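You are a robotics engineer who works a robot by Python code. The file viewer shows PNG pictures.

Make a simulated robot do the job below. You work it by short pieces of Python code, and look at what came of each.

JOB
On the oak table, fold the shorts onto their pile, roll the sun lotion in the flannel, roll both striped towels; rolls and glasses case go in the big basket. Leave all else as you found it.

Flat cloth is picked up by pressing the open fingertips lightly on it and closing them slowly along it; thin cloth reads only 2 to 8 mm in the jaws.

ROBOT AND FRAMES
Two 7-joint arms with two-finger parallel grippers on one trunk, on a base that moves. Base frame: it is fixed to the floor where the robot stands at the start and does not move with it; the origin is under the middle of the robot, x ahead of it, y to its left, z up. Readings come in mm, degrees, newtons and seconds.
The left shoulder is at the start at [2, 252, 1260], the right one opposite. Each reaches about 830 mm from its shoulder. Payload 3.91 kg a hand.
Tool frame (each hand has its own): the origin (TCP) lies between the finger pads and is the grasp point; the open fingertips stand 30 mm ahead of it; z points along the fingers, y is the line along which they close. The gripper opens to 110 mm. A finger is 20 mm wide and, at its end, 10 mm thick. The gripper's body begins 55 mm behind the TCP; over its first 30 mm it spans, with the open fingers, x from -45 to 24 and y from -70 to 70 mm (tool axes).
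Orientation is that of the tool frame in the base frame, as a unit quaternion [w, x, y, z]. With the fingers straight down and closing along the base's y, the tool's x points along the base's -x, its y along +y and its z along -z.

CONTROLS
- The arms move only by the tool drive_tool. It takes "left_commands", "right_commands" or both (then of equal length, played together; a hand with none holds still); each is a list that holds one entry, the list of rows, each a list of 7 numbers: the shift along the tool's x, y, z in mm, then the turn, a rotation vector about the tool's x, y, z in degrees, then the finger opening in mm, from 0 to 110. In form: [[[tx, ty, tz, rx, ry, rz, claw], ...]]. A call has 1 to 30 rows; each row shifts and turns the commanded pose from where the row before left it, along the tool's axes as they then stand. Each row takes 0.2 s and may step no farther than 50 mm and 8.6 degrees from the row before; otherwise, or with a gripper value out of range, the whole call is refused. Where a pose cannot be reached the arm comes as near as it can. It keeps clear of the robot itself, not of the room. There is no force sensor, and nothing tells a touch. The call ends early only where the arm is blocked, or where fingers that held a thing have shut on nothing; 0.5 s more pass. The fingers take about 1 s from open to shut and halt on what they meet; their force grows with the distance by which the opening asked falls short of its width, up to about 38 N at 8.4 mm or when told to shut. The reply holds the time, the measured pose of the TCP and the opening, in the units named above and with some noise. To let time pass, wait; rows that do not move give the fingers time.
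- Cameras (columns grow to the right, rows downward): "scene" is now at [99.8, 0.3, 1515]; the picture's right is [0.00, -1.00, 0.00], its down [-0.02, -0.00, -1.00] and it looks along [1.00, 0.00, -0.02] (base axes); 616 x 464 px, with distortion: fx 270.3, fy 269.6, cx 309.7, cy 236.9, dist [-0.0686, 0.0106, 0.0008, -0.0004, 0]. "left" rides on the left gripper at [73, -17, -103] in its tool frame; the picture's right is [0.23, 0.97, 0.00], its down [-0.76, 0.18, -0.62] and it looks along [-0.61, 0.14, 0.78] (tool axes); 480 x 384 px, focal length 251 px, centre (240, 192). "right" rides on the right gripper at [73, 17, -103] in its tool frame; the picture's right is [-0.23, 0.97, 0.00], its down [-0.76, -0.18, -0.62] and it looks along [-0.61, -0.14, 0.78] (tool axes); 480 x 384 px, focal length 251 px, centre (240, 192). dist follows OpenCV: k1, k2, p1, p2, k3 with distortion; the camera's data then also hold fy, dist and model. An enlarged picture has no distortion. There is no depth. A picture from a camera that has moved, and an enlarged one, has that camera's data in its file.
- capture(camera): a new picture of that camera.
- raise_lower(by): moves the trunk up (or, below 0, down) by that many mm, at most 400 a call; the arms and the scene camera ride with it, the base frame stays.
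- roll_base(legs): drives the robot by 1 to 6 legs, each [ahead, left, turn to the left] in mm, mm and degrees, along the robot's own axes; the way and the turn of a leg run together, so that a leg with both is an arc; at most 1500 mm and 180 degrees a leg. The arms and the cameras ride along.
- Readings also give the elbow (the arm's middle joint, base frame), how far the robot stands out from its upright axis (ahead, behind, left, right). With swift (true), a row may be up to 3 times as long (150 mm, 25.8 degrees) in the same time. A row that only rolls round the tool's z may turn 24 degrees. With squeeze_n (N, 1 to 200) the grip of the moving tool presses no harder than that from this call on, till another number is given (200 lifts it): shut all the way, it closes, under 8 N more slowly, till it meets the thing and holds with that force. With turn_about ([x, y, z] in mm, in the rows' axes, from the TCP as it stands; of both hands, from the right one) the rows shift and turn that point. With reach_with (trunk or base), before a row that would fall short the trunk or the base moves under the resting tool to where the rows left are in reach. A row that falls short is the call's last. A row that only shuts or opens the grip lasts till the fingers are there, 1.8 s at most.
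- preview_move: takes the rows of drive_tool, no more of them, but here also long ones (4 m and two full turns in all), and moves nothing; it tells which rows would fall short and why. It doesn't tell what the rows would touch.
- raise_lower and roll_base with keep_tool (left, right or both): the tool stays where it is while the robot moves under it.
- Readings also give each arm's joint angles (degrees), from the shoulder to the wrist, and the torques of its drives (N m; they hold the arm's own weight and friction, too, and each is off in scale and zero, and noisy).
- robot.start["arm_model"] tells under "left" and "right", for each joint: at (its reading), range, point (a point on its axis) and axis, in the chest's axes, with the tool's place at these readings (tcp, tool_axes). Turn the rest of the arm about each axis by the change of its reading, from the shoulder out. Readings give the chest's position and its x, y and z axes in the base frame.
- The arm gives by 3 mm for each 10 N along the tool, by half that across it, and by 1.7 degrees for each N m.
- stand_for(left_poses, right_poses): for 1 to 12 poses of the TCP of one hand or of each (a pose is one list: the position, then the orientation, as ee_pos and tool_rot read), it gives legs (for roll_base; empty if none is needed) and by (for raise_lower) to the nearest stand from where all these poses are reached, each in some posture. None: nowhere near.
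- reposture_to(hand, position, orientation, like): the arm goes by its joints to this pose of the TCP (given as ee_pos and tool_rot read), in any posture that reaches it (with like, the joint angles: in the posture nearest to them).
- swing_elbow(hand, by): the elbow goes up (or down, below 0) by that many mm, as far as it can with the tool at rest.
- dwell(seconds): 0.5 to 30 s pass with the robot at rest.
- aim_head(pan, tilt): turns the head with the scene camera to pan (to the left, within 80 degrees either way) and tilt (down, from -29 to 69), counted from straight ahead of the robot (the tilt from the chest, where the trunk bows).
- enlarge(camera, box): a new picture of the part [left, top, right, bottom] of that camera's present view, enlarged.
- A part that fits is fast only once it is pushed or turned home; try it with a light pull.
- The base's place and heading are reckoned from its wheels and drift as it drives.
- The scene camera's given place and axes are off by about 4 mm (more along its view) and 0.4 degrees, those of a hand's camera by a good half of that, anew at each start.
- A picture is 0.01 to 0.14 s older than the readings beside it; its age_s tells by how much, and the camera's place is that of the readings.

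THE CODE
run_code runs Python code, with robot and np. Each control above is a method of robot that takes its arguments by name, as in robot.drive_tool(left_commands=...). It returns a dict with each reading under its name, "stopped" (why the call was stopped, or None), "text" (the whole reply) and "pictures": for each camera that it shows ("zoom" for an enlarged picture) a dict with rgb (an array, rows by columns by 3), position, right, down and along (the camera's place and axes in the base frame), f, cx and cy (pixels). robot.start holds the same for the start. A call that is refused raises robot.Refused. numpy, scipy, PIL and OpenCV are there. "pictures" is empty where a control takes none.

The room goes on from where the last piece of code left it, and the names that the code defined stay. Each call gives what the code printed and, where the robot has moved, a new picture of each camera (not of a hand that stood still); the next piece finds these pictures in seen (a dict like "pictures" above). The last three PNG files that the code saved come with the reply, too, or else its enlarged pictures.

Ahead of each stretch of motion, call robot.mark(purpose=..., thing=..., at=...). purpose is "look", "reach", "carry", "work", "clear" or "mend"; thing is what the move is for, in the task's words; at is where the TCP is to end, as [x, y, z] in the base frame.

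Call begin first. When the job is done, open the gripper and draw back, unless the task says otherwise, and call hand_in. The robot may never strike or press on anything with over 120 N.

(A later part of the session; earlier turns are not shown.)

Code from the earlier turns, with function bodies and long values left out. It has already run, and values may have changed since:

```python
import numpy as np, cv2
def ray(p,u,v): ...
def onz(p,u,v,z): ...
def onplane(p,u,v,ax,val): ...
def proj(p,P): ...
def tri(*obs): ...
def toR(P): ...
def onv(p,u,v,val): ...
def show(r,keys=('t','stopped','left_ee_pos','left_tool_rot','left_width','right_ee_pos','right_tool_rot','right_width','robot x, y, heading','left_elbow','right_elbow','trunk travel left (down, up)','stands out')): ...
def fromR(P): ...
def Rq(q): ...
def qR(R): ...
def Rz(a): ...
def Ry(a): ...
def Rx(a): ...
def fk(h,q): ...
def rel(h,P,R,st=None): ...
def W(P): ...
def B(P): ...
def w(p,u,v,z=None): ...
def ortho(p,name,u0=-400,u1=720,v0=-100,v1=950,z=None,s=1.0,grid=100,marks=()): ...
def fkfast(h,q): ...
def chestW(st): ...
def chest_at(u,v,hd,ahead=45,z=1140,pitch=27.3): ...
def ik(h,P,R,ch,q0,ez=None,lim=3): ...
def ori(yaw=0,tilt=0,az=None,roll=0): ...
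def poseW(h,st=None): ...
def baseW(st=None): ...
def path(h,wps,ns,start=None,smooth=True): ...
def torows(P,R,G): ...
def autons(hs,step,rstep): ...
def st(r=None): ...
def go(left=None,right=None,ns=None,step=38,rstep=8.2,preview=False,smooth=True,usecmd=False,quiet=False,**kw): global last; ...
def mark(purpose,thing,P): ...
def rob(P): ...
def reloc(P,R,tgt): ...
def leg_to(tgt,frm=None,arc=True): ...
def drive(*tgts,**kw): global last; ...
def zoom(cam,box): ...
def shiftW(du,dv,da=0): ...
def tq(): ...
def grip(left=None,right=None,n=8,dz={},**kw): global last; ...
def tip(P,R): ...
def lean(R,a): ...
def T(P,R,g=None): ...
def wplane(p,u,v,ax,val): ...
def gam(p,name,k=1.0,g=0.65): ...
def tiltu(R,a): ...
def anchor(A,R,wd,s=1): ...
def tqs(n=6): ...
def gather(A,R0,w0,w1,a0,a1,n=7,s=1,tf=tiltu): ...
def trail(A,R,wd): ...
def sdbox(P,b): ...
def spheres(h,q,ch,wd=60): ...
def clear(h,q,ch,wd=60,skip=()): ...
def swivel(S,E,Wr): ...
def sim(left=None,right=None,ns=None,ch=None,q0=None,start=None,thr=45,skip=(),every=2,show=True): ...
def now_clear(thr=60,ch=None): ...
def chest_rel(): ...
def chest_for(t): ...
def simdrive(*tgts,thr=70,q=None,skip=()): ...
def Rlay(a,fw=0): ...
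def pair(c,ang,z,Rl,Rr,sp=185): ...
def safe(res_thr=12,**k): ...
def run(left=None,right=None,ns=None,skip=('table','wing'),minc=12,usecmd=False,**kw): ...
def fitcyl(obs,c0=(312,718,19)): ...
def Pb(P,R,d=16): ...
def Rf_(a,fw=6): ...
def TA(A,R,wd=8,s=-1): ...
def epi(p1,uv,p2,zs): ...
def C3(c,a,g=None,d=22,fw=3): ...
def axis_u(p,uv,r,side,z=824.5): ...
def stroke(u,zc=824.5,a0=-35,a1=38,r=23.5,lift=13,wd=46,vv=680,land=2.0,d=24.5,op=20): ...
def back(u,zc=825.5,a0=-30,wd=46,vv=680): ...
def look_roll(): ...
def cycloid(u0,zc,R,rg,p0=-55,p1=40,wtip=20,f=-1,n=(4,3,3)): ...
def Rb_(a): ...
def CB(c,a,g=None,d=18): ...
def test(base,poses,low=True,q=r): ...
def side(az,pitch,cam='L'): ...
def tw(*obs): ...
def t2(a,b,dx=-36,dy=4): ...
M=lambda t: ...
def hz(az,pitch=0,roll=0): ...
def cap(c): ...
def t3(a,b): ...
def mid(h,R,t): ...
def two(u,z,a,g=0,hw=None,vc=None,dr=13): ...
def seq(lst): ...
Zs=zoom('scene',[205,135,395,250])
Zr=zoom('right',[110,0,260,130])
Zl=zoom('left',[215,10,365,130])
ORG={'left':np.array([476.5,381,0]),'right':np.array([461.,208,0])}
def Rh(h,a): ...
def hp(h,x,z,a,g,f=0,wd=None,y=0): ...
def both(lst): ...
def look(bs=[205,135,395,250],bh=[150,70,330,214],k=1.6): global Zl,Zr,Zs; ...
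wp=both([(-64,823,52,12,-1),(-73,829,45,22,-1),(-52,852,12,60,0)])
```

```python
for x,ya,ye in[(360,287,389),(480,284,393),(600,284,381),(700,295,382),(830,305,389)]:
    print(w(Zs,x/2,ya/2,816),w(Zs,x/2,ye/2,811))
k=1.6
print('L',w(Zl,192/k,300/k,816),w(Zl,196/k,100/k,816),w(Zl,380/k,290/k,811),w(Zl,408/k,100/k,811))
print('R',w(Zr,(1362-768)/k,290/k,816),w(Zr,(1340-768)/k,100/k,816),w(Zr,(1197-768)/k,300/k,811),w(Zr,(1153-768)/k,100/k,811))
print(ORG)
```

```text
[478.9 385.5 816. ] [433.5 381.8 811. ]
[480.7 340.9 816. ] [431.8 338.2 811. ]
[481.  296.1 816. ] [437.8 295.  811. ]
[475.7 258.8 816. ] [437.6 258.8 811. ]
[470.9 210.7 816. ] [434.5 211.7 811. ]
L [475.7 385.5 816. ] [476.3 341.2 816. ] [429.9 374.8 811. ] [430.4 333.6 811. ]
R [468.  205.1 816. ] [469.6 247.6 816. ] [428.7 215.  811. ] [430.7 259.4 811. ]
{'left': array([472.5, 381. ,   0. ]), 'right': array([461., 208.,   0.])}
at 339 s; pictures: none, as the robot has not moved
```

```python
ORG={'left':np.array([476.,381,0]),'right':np.array([468.,208,0])};DZ={'left':0,'right':-0.8}
wp=both([(3,828,-3,30,1),(2.5,810.5,-5,27,1),(-1.5,811,-3,9,1),(-2.5,811,-3,0,1,7)])
mark('mend','fold of the teal towel',(wp['left'][-1][0]+wp['right'][-1][0])/2)
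r=run(**wp,ns=[3,2,4,1],usecmd=True)
look()
```

```text
sim left {}
 sim right {}
[3, 2, 4, 1] every row is in reach
left err [-0.3 -0.5  2.5] 0.2
right err [-1.6  0.5  0.8] 0.3
 left: p[471.5 385.  843.4] z[-0.06, -0.13, -0.99] y[-1.0, 0.07, 0.05] w 3.5 elbow[ 202.9  539.4 1017.9] q[95, 8, -54, 47, 60, -95, 116]
 right: p[461.7 204.6 840.9] z[-0.04, 0.15, -0.99] y[1.0, -0.06, -0.05] w 3.5 elbow[ 223.7    3.6 1095.9] q[113, 7, -103, 47, -76, 73, -48]
 t 342.0 base [-176.8  261.     0.4] chest z 1138.1 stopped None
at 342 s; pictures: scene, right, left, zs.png, zh.png
```

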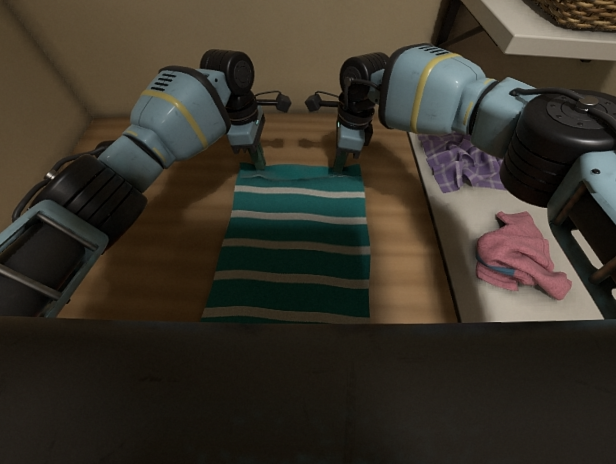

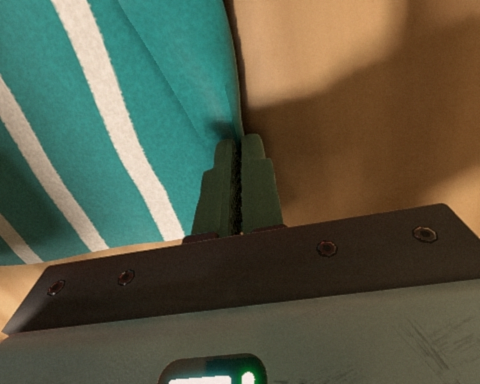

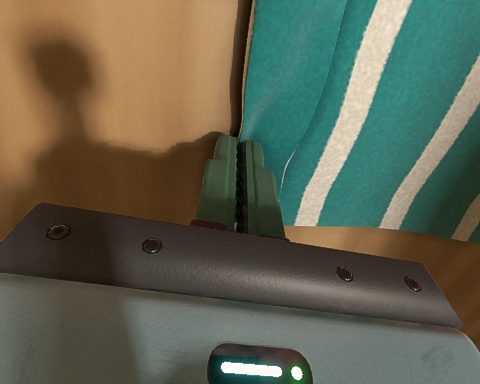

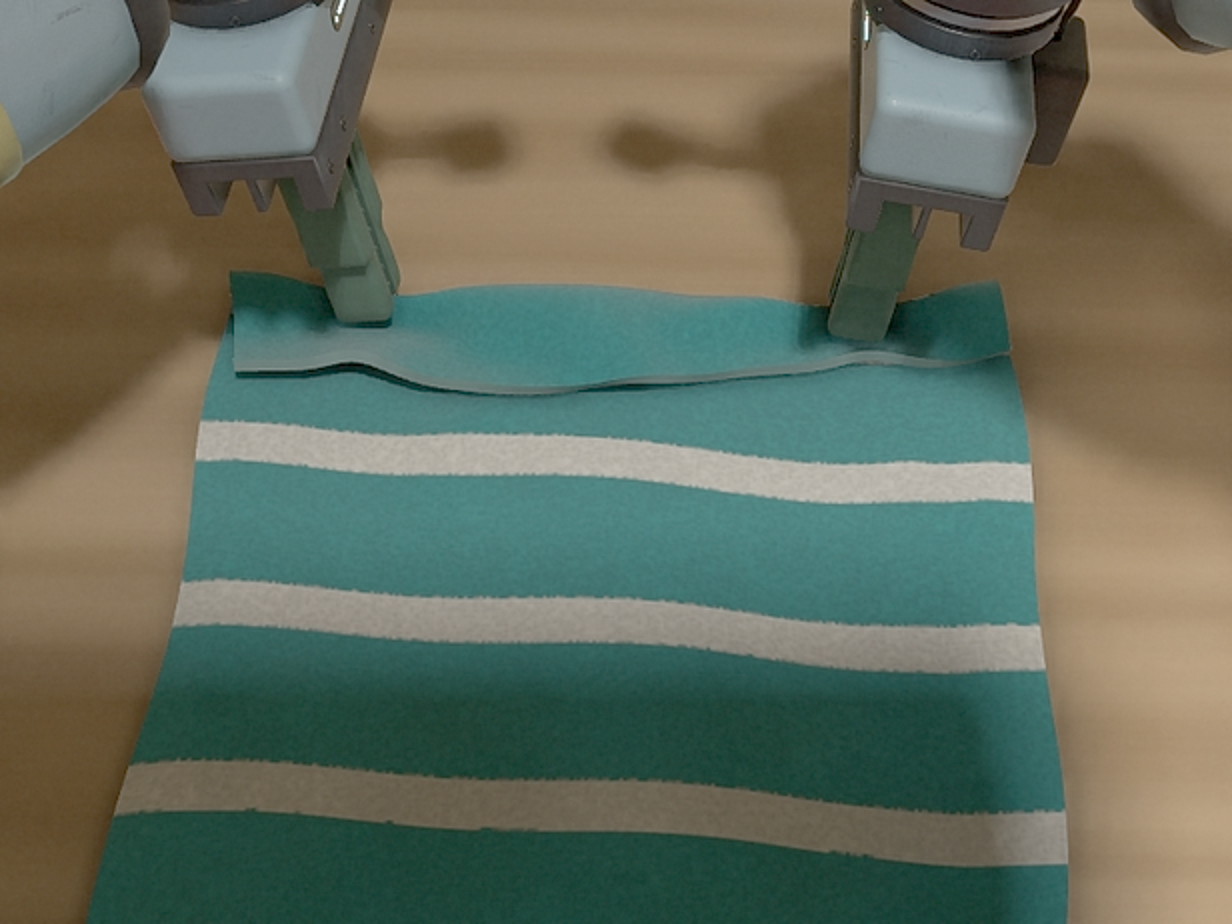

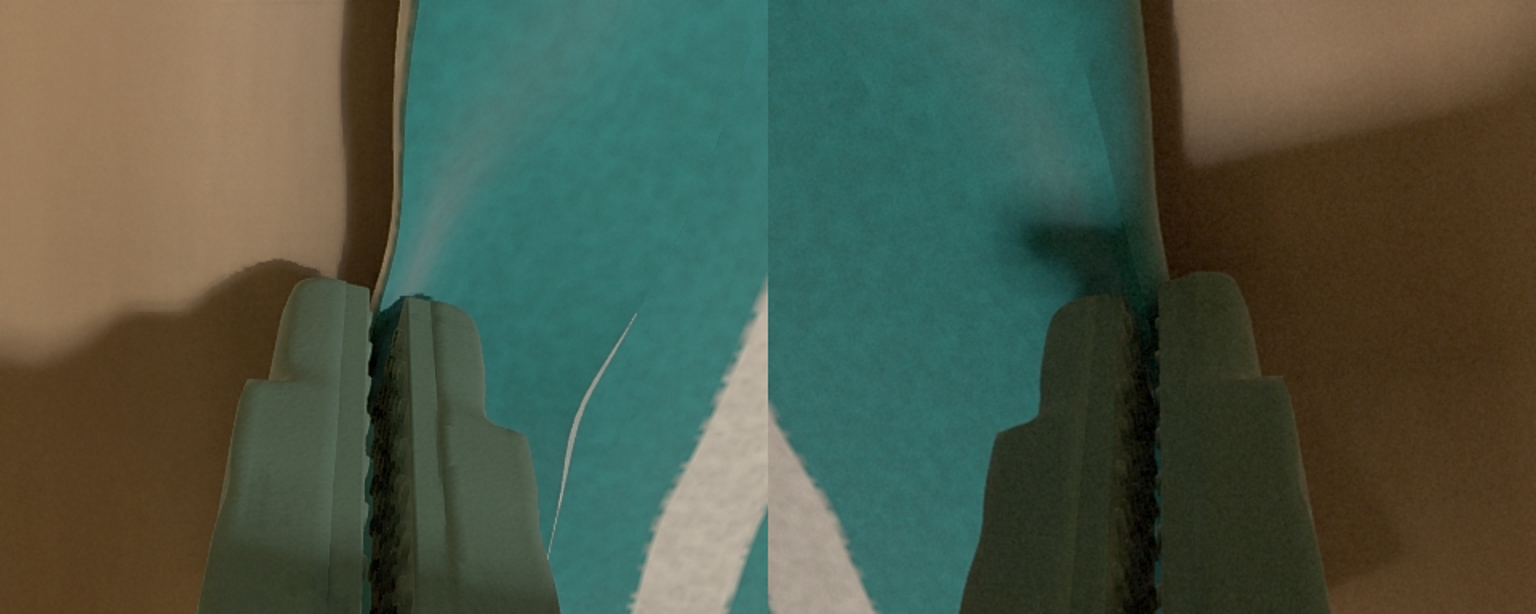

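```python
wp=both([(-14,821,0,0,0),(-36,823,4,0,0),(-58,821,6,0,0),(-58,822,6,16,0),(-46,846,4,27,0)])
mark('work','teal striped towel',(wp['left'][2][0]+wp['right'][2][0])/2)
r=go(**wp,ns=[2,2,2,2,2],usecmd=True)
look(bh=[110,20,370,228])
```

```text
left err [-0.3 -0.6  0.5] 0.2
right err [-1.9 -0.2  0.8] 0.4
 left: p[428.  387.6 876.1] z[0.06, -0.14, -0.99] y[-1.0, 0.06, -0.07] w 26.7 elbow[180.3 602.2 993.9] q[89, 19, -54, 76, 60, -98, 130]
 right: p[417.9 206.8 875.6] z[0.08, 0.14, -0.99] y[1.0, -0.06, 0.07] w 27.3 elbow[ 218.8  -54.8 1139. ] q[120, 17, -107, 75, -82, 66, -29]
 t 345.2 base [-176.8  260.9    0.4] chest z 1139.4 stopped None
at 345 s; pictures: scene, right, left, zs.png, zh.png
```

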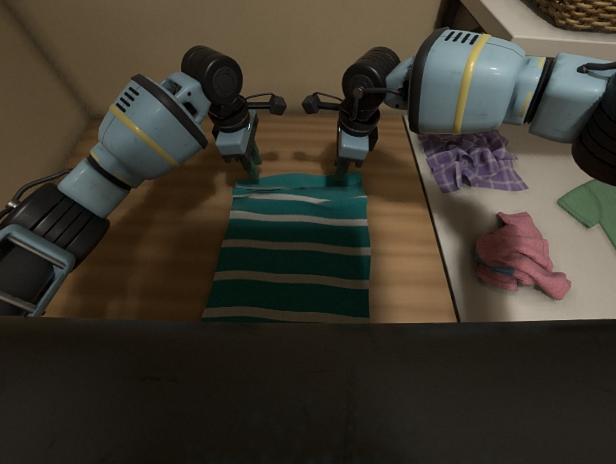

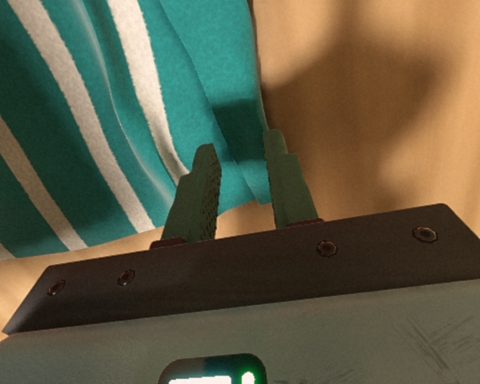

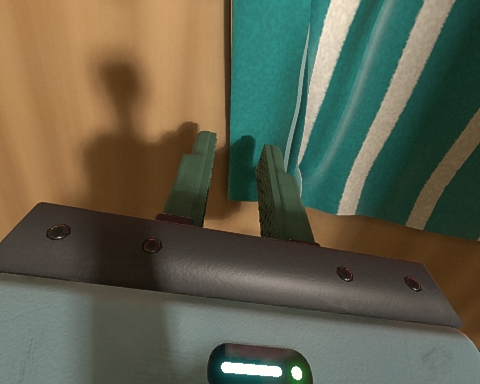

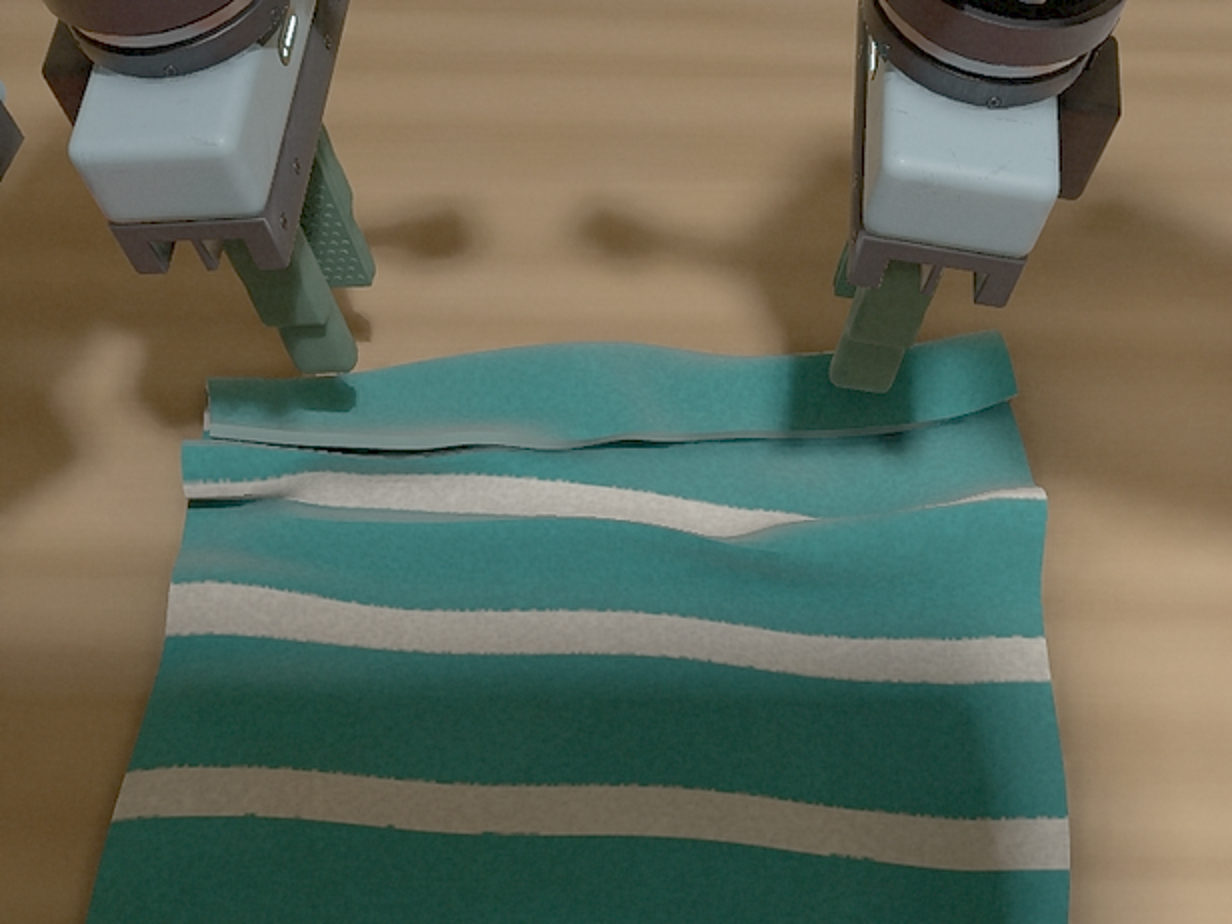

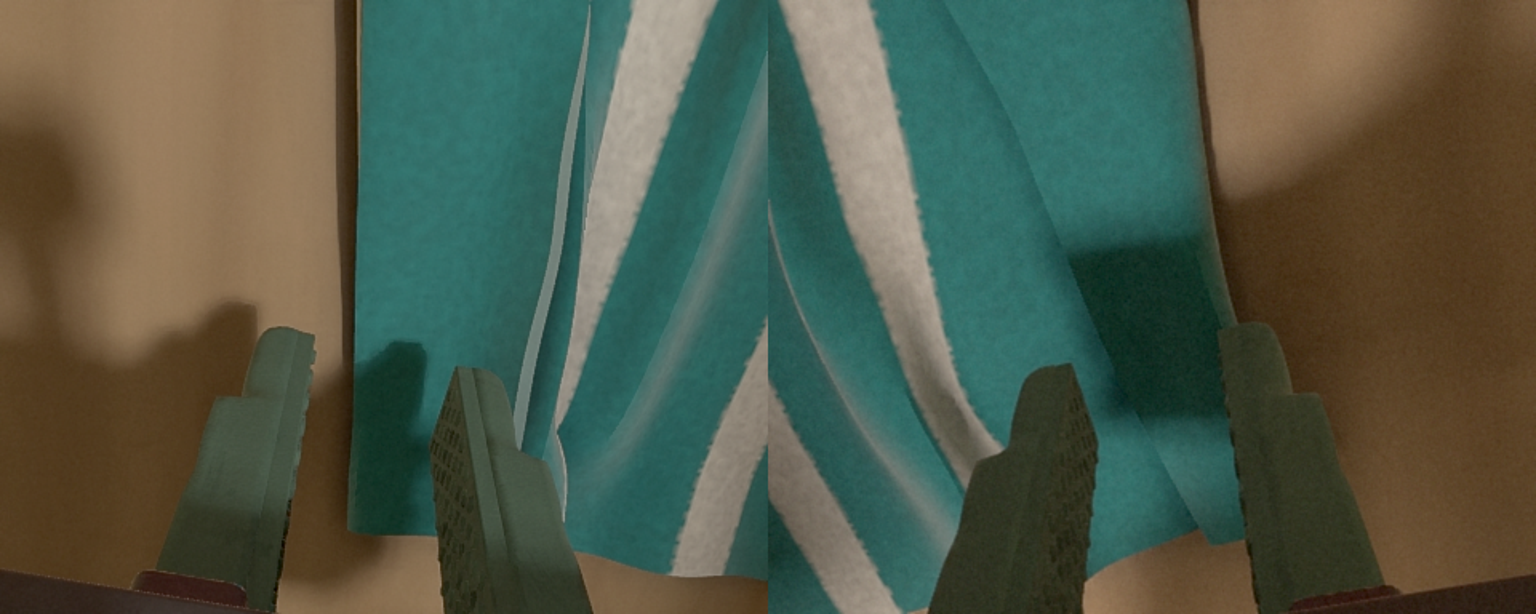

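```python
for x,ya,ye in[(220,380,435),(350,375,447),(480,349,444),(600,343,441),(700,353,439),(830,355,436),(1000,333,398)]:
    print(w(Zs,x/2,ya/2,816),w(Zs,x/2,ye/2,813))
k=1.6
print('L',w(Zl,352/k,400/k,816),w(Zl,358/k,200/k,816),w(Zl,522/k,400/k,815),w(Zl,556/k,200/k,815))
print('R',w(Zr,(1230-768)/k,330/k,816),w(Zr,(1200-768)/k,150/k,816),w(Zr,(1115-768)/k,370/k,811),w(Zr,(1030-768)/k,170/k,811))
```

```text
[433.8 431.7 816. ] [410.8 429.2 813. ]
[436.5 385.1 816. ] [405.6 382.4 813. ]
[449.4 339.  816. ] [407.2 336.6 813. ]
[452.6 295.3 816. ] [408.9 294.1 813. ]
[447.9 258.7 816. ] [410.  258.7 813. ]
[447.2 211.4 816. ] [411.7 212.5 813. ]
[458.4 148.6 816. ] [429.8 150.6 813. ]
L [436.3 399.  816. ] [441.6 352.9 816. ] [394.7 391.8 815. ] [399.3 345.7 815. ]
R [440.6 208.4 816. ] [443.6 247.5 816. ] [411.2 205.5 811. ] [407.6 253.9 811. ]
at 345 s; pictures: none, as the robot has not moved
```

```python
ORG={'left':np.array([438.,384,0]),'right':np.array([440.5,210,0])}
wp=both([(3,828,-4,28,1),(2.5,811,-6,27,1),(-1.5,811.5,-4,9,1),(-2.5,811.5,-4,0,1,7)])
mark('mend','fold of the teal towel',(wp['left'][-1][0]+wp['right'][-1][0])/2)
r=run(**wp,ns=[2,2,4,1],usecmd=True)
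ok=min(r['left_width'],r['right_width'])>2.2
print(ok)
if ok:
    ORG={'left':np.array([497.,380,0]),'right':np.array([485.,207,0])}
    wp=both([(-35,822,3,0,0),(0,820,12,0,0)])
    mark('mend','teal striped towel',(wp['left'][-1][0]+wp['right'][-1][0])/2)
    r=run(**wp,ns=[2,3],usecmd=True)
look()
```

```text
sim left {}
 sim right {}
[2, 2, 4, 1] every row is in reach
left err [-0.   0.6  0.7] 0.1
right err [-1.2  0.4  1.5] 0.1
 left: p[434.3 389.  842.1] z[-0.08, -0.13, -0.99] y[-1.0, 0.06, 0.07] w 5.2 elbow[187.7 573.4 995. ] q[90, 14, -54, 62, 62, -99, 124]
 right: p[435.1 206.4 842.1] z[-0.06, 0.14, -0.99] y[1.0, -0.06, -0.07] w 3.5 elbow[ 223.   -18.3 1105. ] q[114, 10, -105, 58, -76, 72, -41]
 t 352.1 base [-176.8  261.     0.4] chest z 1139.4 stopped None
True
 sim left {}
 sim right {}
[2, 3] every row is in reach
left err [-0.5  0.3  1. ] 0.1
right err [-1.2  0.7  1.4] 0.4
 left: p[490.6 384.8 850.1] z[0.2, -0.15, -0.97] y[-0.98, 0.06, -0.21] w 2.9 elbow[ 190.6  573.7 1002.9] q[92, 14, -56, 61, 55, -85, 121]
 right: p[477.3 203.9 849.7] z[0.22, 0.12, -0.97] y[0.97, -0.06, 0.21] w 3.5 elbow[ 222.5  -27.5 1117.1] q[117, 12, -108, 62, -88, 60, -35]
 t 353.6 base [-176.8  261.     0.4] chest z 1139.5 stopped None
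at 354 s; pictures: scene, right, left, zs.png, zh.png
```

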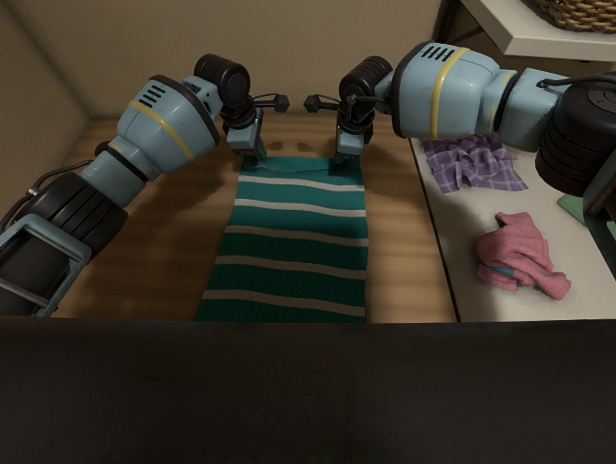

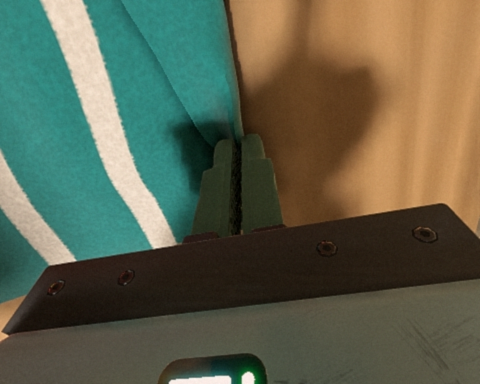

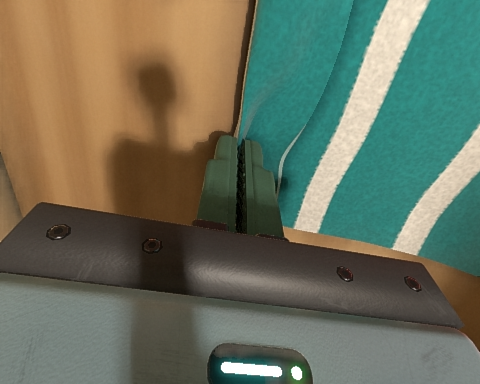

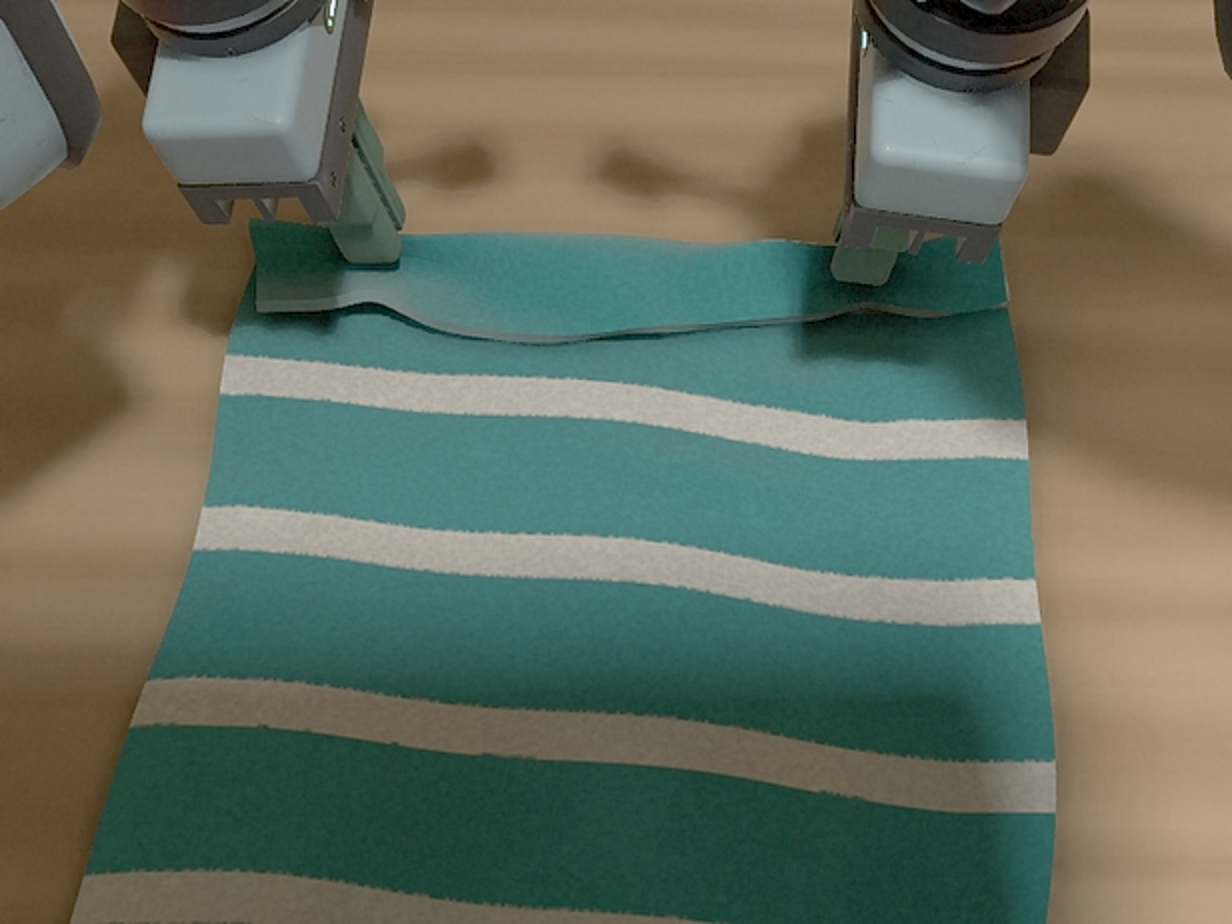

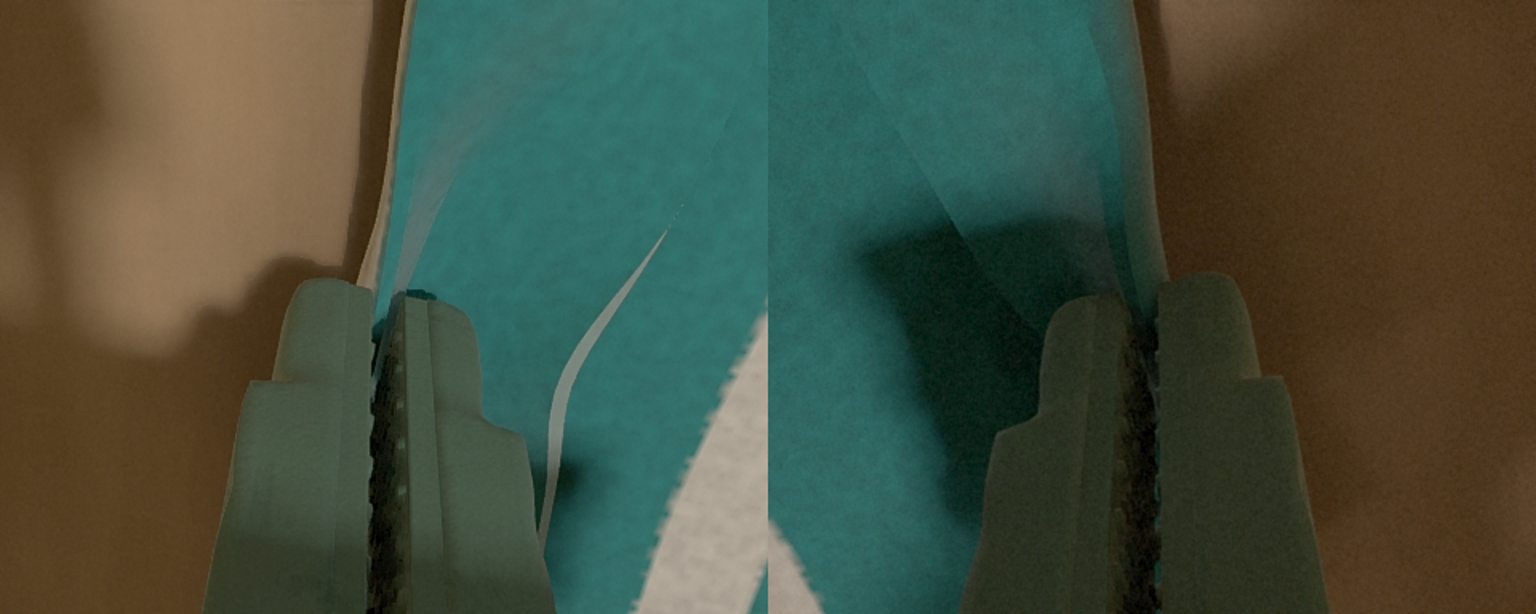

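```python
YAW=-4.5
L=[(-12,836,16,0,0),(-30,848,24,0,0),(-50,847,36,0,0),(-70,837,45,0,0),(-86,824,50,0,0)]
wp={'left':[hp('left',*a) for a in L],'right':[hp('right',a[0]*1.17,*a[1:]) for a in L]}
mark('work','teal striped towel',(wp['left'][-1][0]+wp['right'][-1][0])/2)
r=run(**wp,ns=[2,2,2,2,2],usecmd=True)
look(bh=[110,0,370,208])
```

```text
sim left {'pile': (36, 'elbow', 10)}
 sim right {}
[2, 2, 2, 2, 2] every row is in reach
left err [-0.2 -0.1 -0.2] 0.2
right err [-1.4 -0.   0.6] 0.3
 left: p[388.8 392.6 842.9] z[0.75, -0.2, -0.64] y[-0.64, 0.05, -0.77] w 2.6 elbow[ 84.2 688.9 922.1] q[68, 36, -60, 113, 15, -67, 148]
 right: p[360.3 212.5 842.9] z[0.77, 0.08, -0.63] y[0.64, -0.05, 0.77] w 3.5 elbow[ 217.3  -62.7 1128. ] q[120, 18, -124, 112, -156, 72, 33]
 t 356.0 base [-176.8  261.     0.4] chest z 1138.2 stopped None
at 356 s; pictures: scene, right, left, zs.png, zh.png
```

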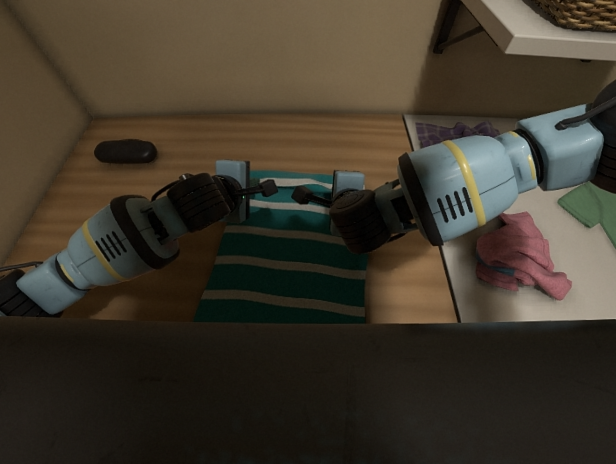

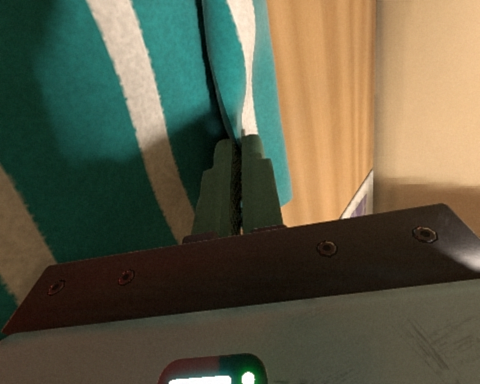

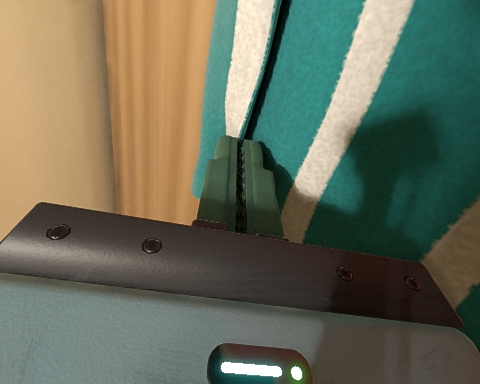

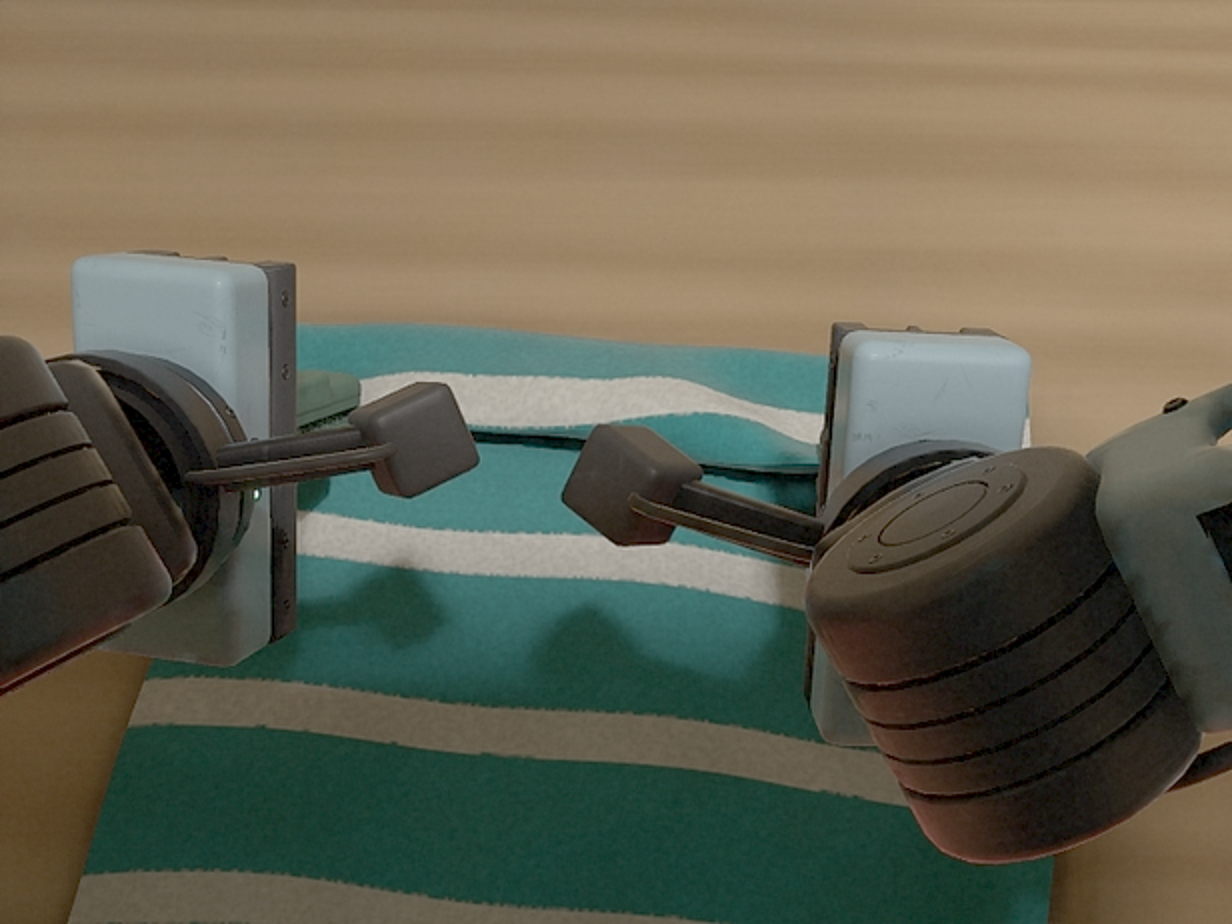

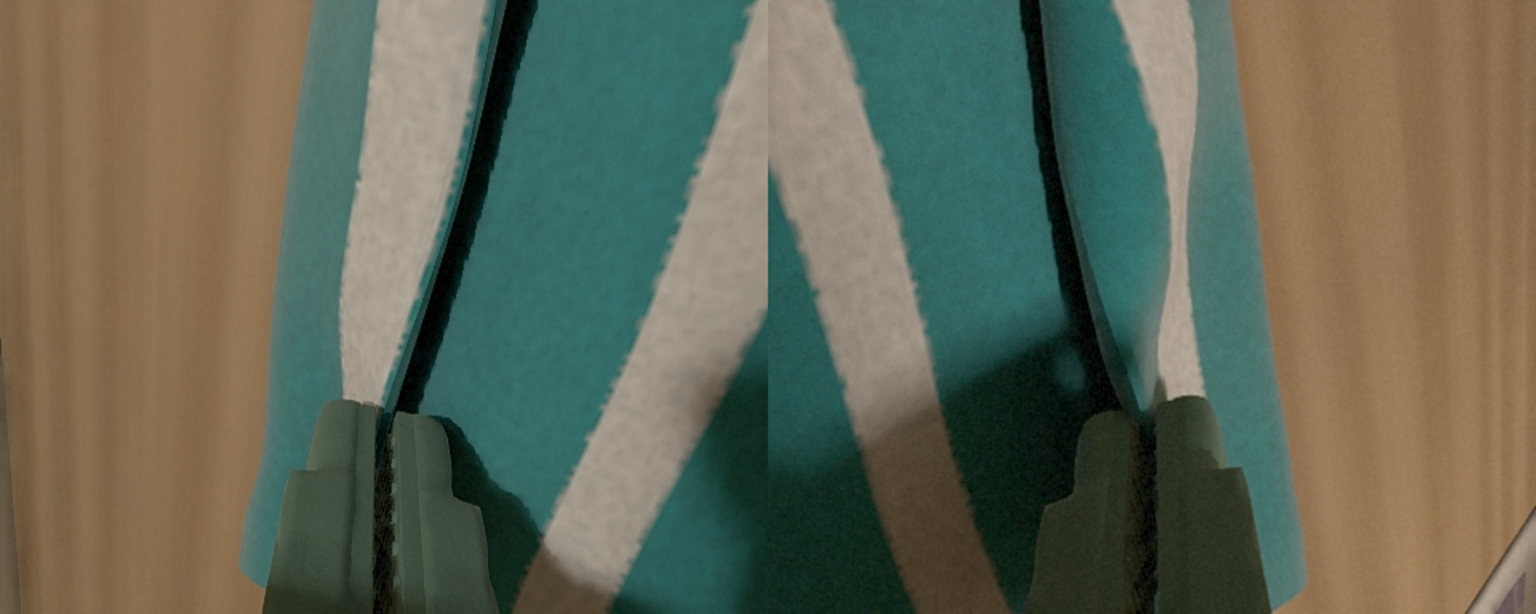

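```python
Lw=[hp('left',*a) for a in[(-88,821.5,50,12,-1),(-97,826,46,18,-1),(-80,846,25,28,0),(-58,850,8,34,0)]]
mark('clear','teal roll',Lw[-1][0])
r=go(left=Lw,ns=[2,2,3,2],usecmd=True)
look(bh=[110,20,370,228])
```

```text
left err [-0.3  0.6 -0.1] 0.2
 left: p[435.1 389.6 879.3] z[0.13, -0.15, -0.98] y[-0.99, 0.08, -0.14] w 34.5 elbow[179.8 610.2 998. ] q[90, 20, -56, 78, 60, -94, 130]
 right: p[360.4 212.6 842.9] z[0.77, 0.08, -0.64] y[0.64, -0.05, 0.77] w 3.5 elbow[ 217.2  -62.8 1129. ] q[120, 17, -124, 112, -156, 71, 33]
 t 358.5 base [-176.8  261.     0.4] chest z 1139.7 stopped None
at 358 s; pictures: scene, left, zs.png, zh.png
```

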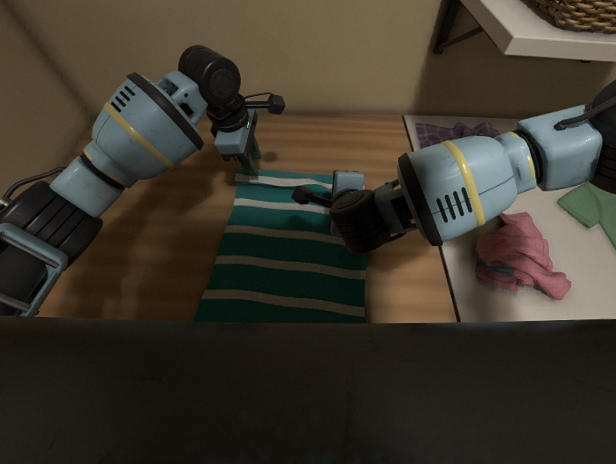

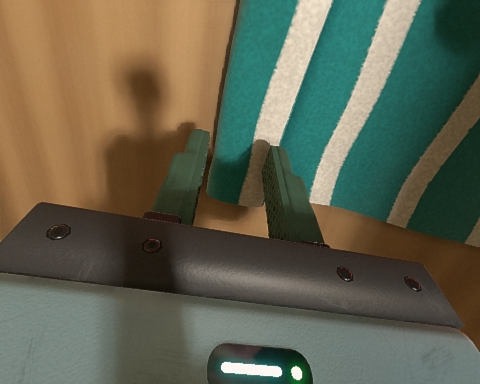

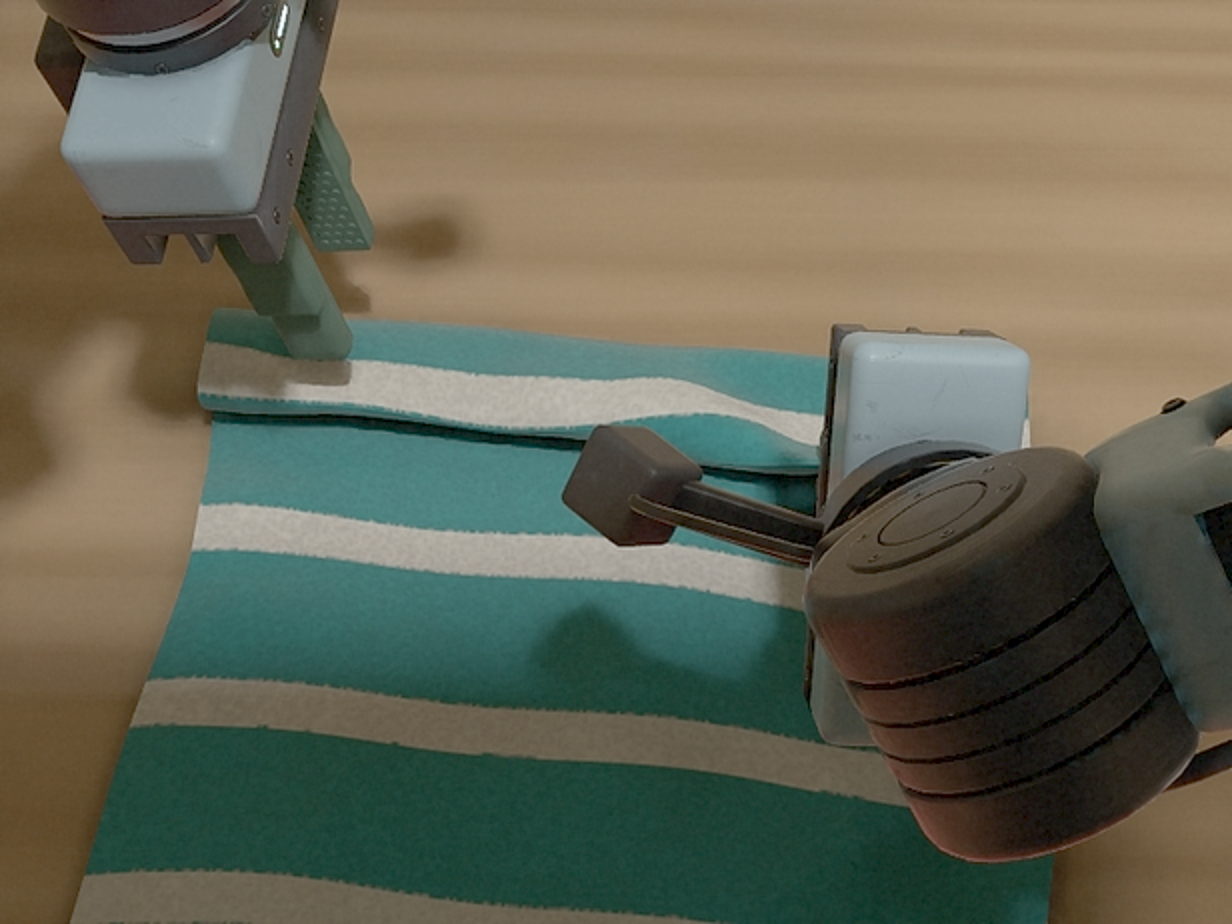

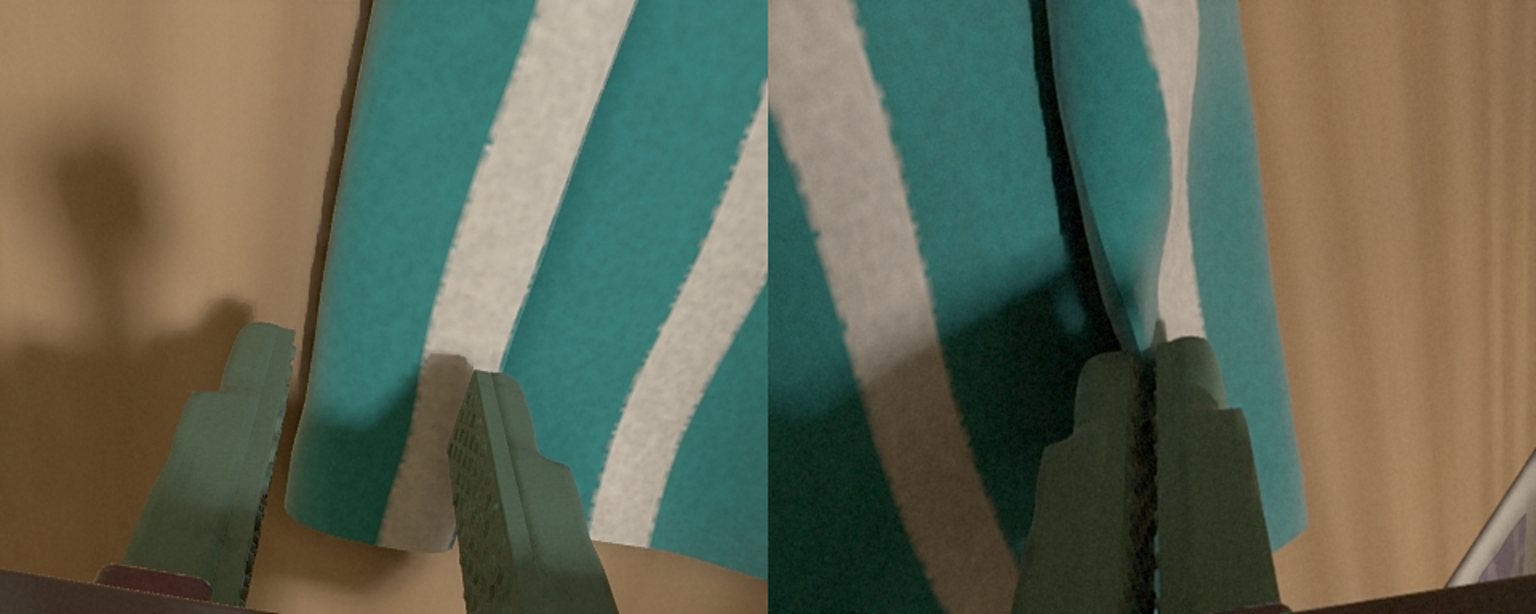

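```python
k=1.6
def tl(a,b): return tw((Zs,a[0]/2,a[1]/2),(Zl,b[0]/k,b[1]/k))
print('stripe back',tl((207,342),(378,546)),'stripe front',tl((198,394),(448,551)),'base stripe3',tl((197,505),(590,539)),tl((192,549),(650,545)))
print('back',w(Zl,288/k,500/k,814),w(Zl,315/k,330/k,814),w(Zl,345/k,150/k,814),'front',w(Zl,505/k,365/k,814),w(Zl,580/k,150/k,814))
for x,ya,ye in[(220,310,410),(350,320,417),(480,328,433),(600,342,440),(750,350,468),(820,355,470)]:
    print(w(Zs,x/2,ya/2,822),w(Zs,x/2,ye/2,809))
```

```text
stripe back (array([434.5, 432.4, 834.4]), [0.2, 0.2]) stripe front (array([416.3, 434.4, 827.7]), [0.3, 0.3]) base stripe3 (array([377.9, 431.6, 814. ]), [1.1, 1.1]) (array([360.8, 431.4, 811.7]), [1.1, 1.1])
back [461.7 435.6 814. ] [459.2 386.4 814. ] [456.9 345.5 814. ] front [411.7 386.6 814. ] [407.  337.6 814. ]
[462.  434.7 822. ] [425.7 432.6 809. ]
[457.4 386.7 822. ] [422.7 385.3 809. ]
[453.8 339.1 822. ] [415.6 337.9 809. ]
[447.2 295.3 822. ] [412.6 294.8 809. ]
[443.7 241.2 822. ] [400.2 241.3 809. ]
[441.5 216.1 822. ] [399.4 216.6 809. ]
at 358 s; pictures: none, as the robot has not moved
```

```python
Rw=[hp('right',*a) for a in[(-102,821.5,50,12,-1),(-111,826,46,18,-1),(-88,848,25,14,0),(-35,848,8,0,0)]]
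Lw=[hp('left',*a) for a in[(-58,850,8,26,0),(-55,850,8,18,0),(-42,850,8,8,0),(-25,848,8,0,0)]]
mark('reach','teal roll',(Lw[-1][0]+Rw[-1][0])/2)
r=go(left=Lw,right=Rw,ns=[2,2,3,3],usecmd=True)
look(bh=[90,20,350,228])
```

```text
left err [-0.8  0.2 -0.1] 0.2
right err [-0.6  0.1  1.2] 0.3
 left: p[467.5 386.6 877.3] z[0.13, -0.15, -0.98] y[-0.99, 0.08, -0.14] w 0.0 elbow[ 192.2  586.6 1009.9] q[93, 16, -56, 67, 59, -92, 124]
 right: p[445.1 206.  877.8] z[0.14, 0.13, -0.98] y[0.99, -0.08, 0.13] w 0.0 elbow[ 221.2  -41.5 1145.2] q[122, 14, -110, 70, -82, 63, -31]
 t 360.9 base [-176.7  261.     0.4] chest z 1138.7 stopped None
at 361 s; pictures: scene, right, left, zs.png, zh.png
```

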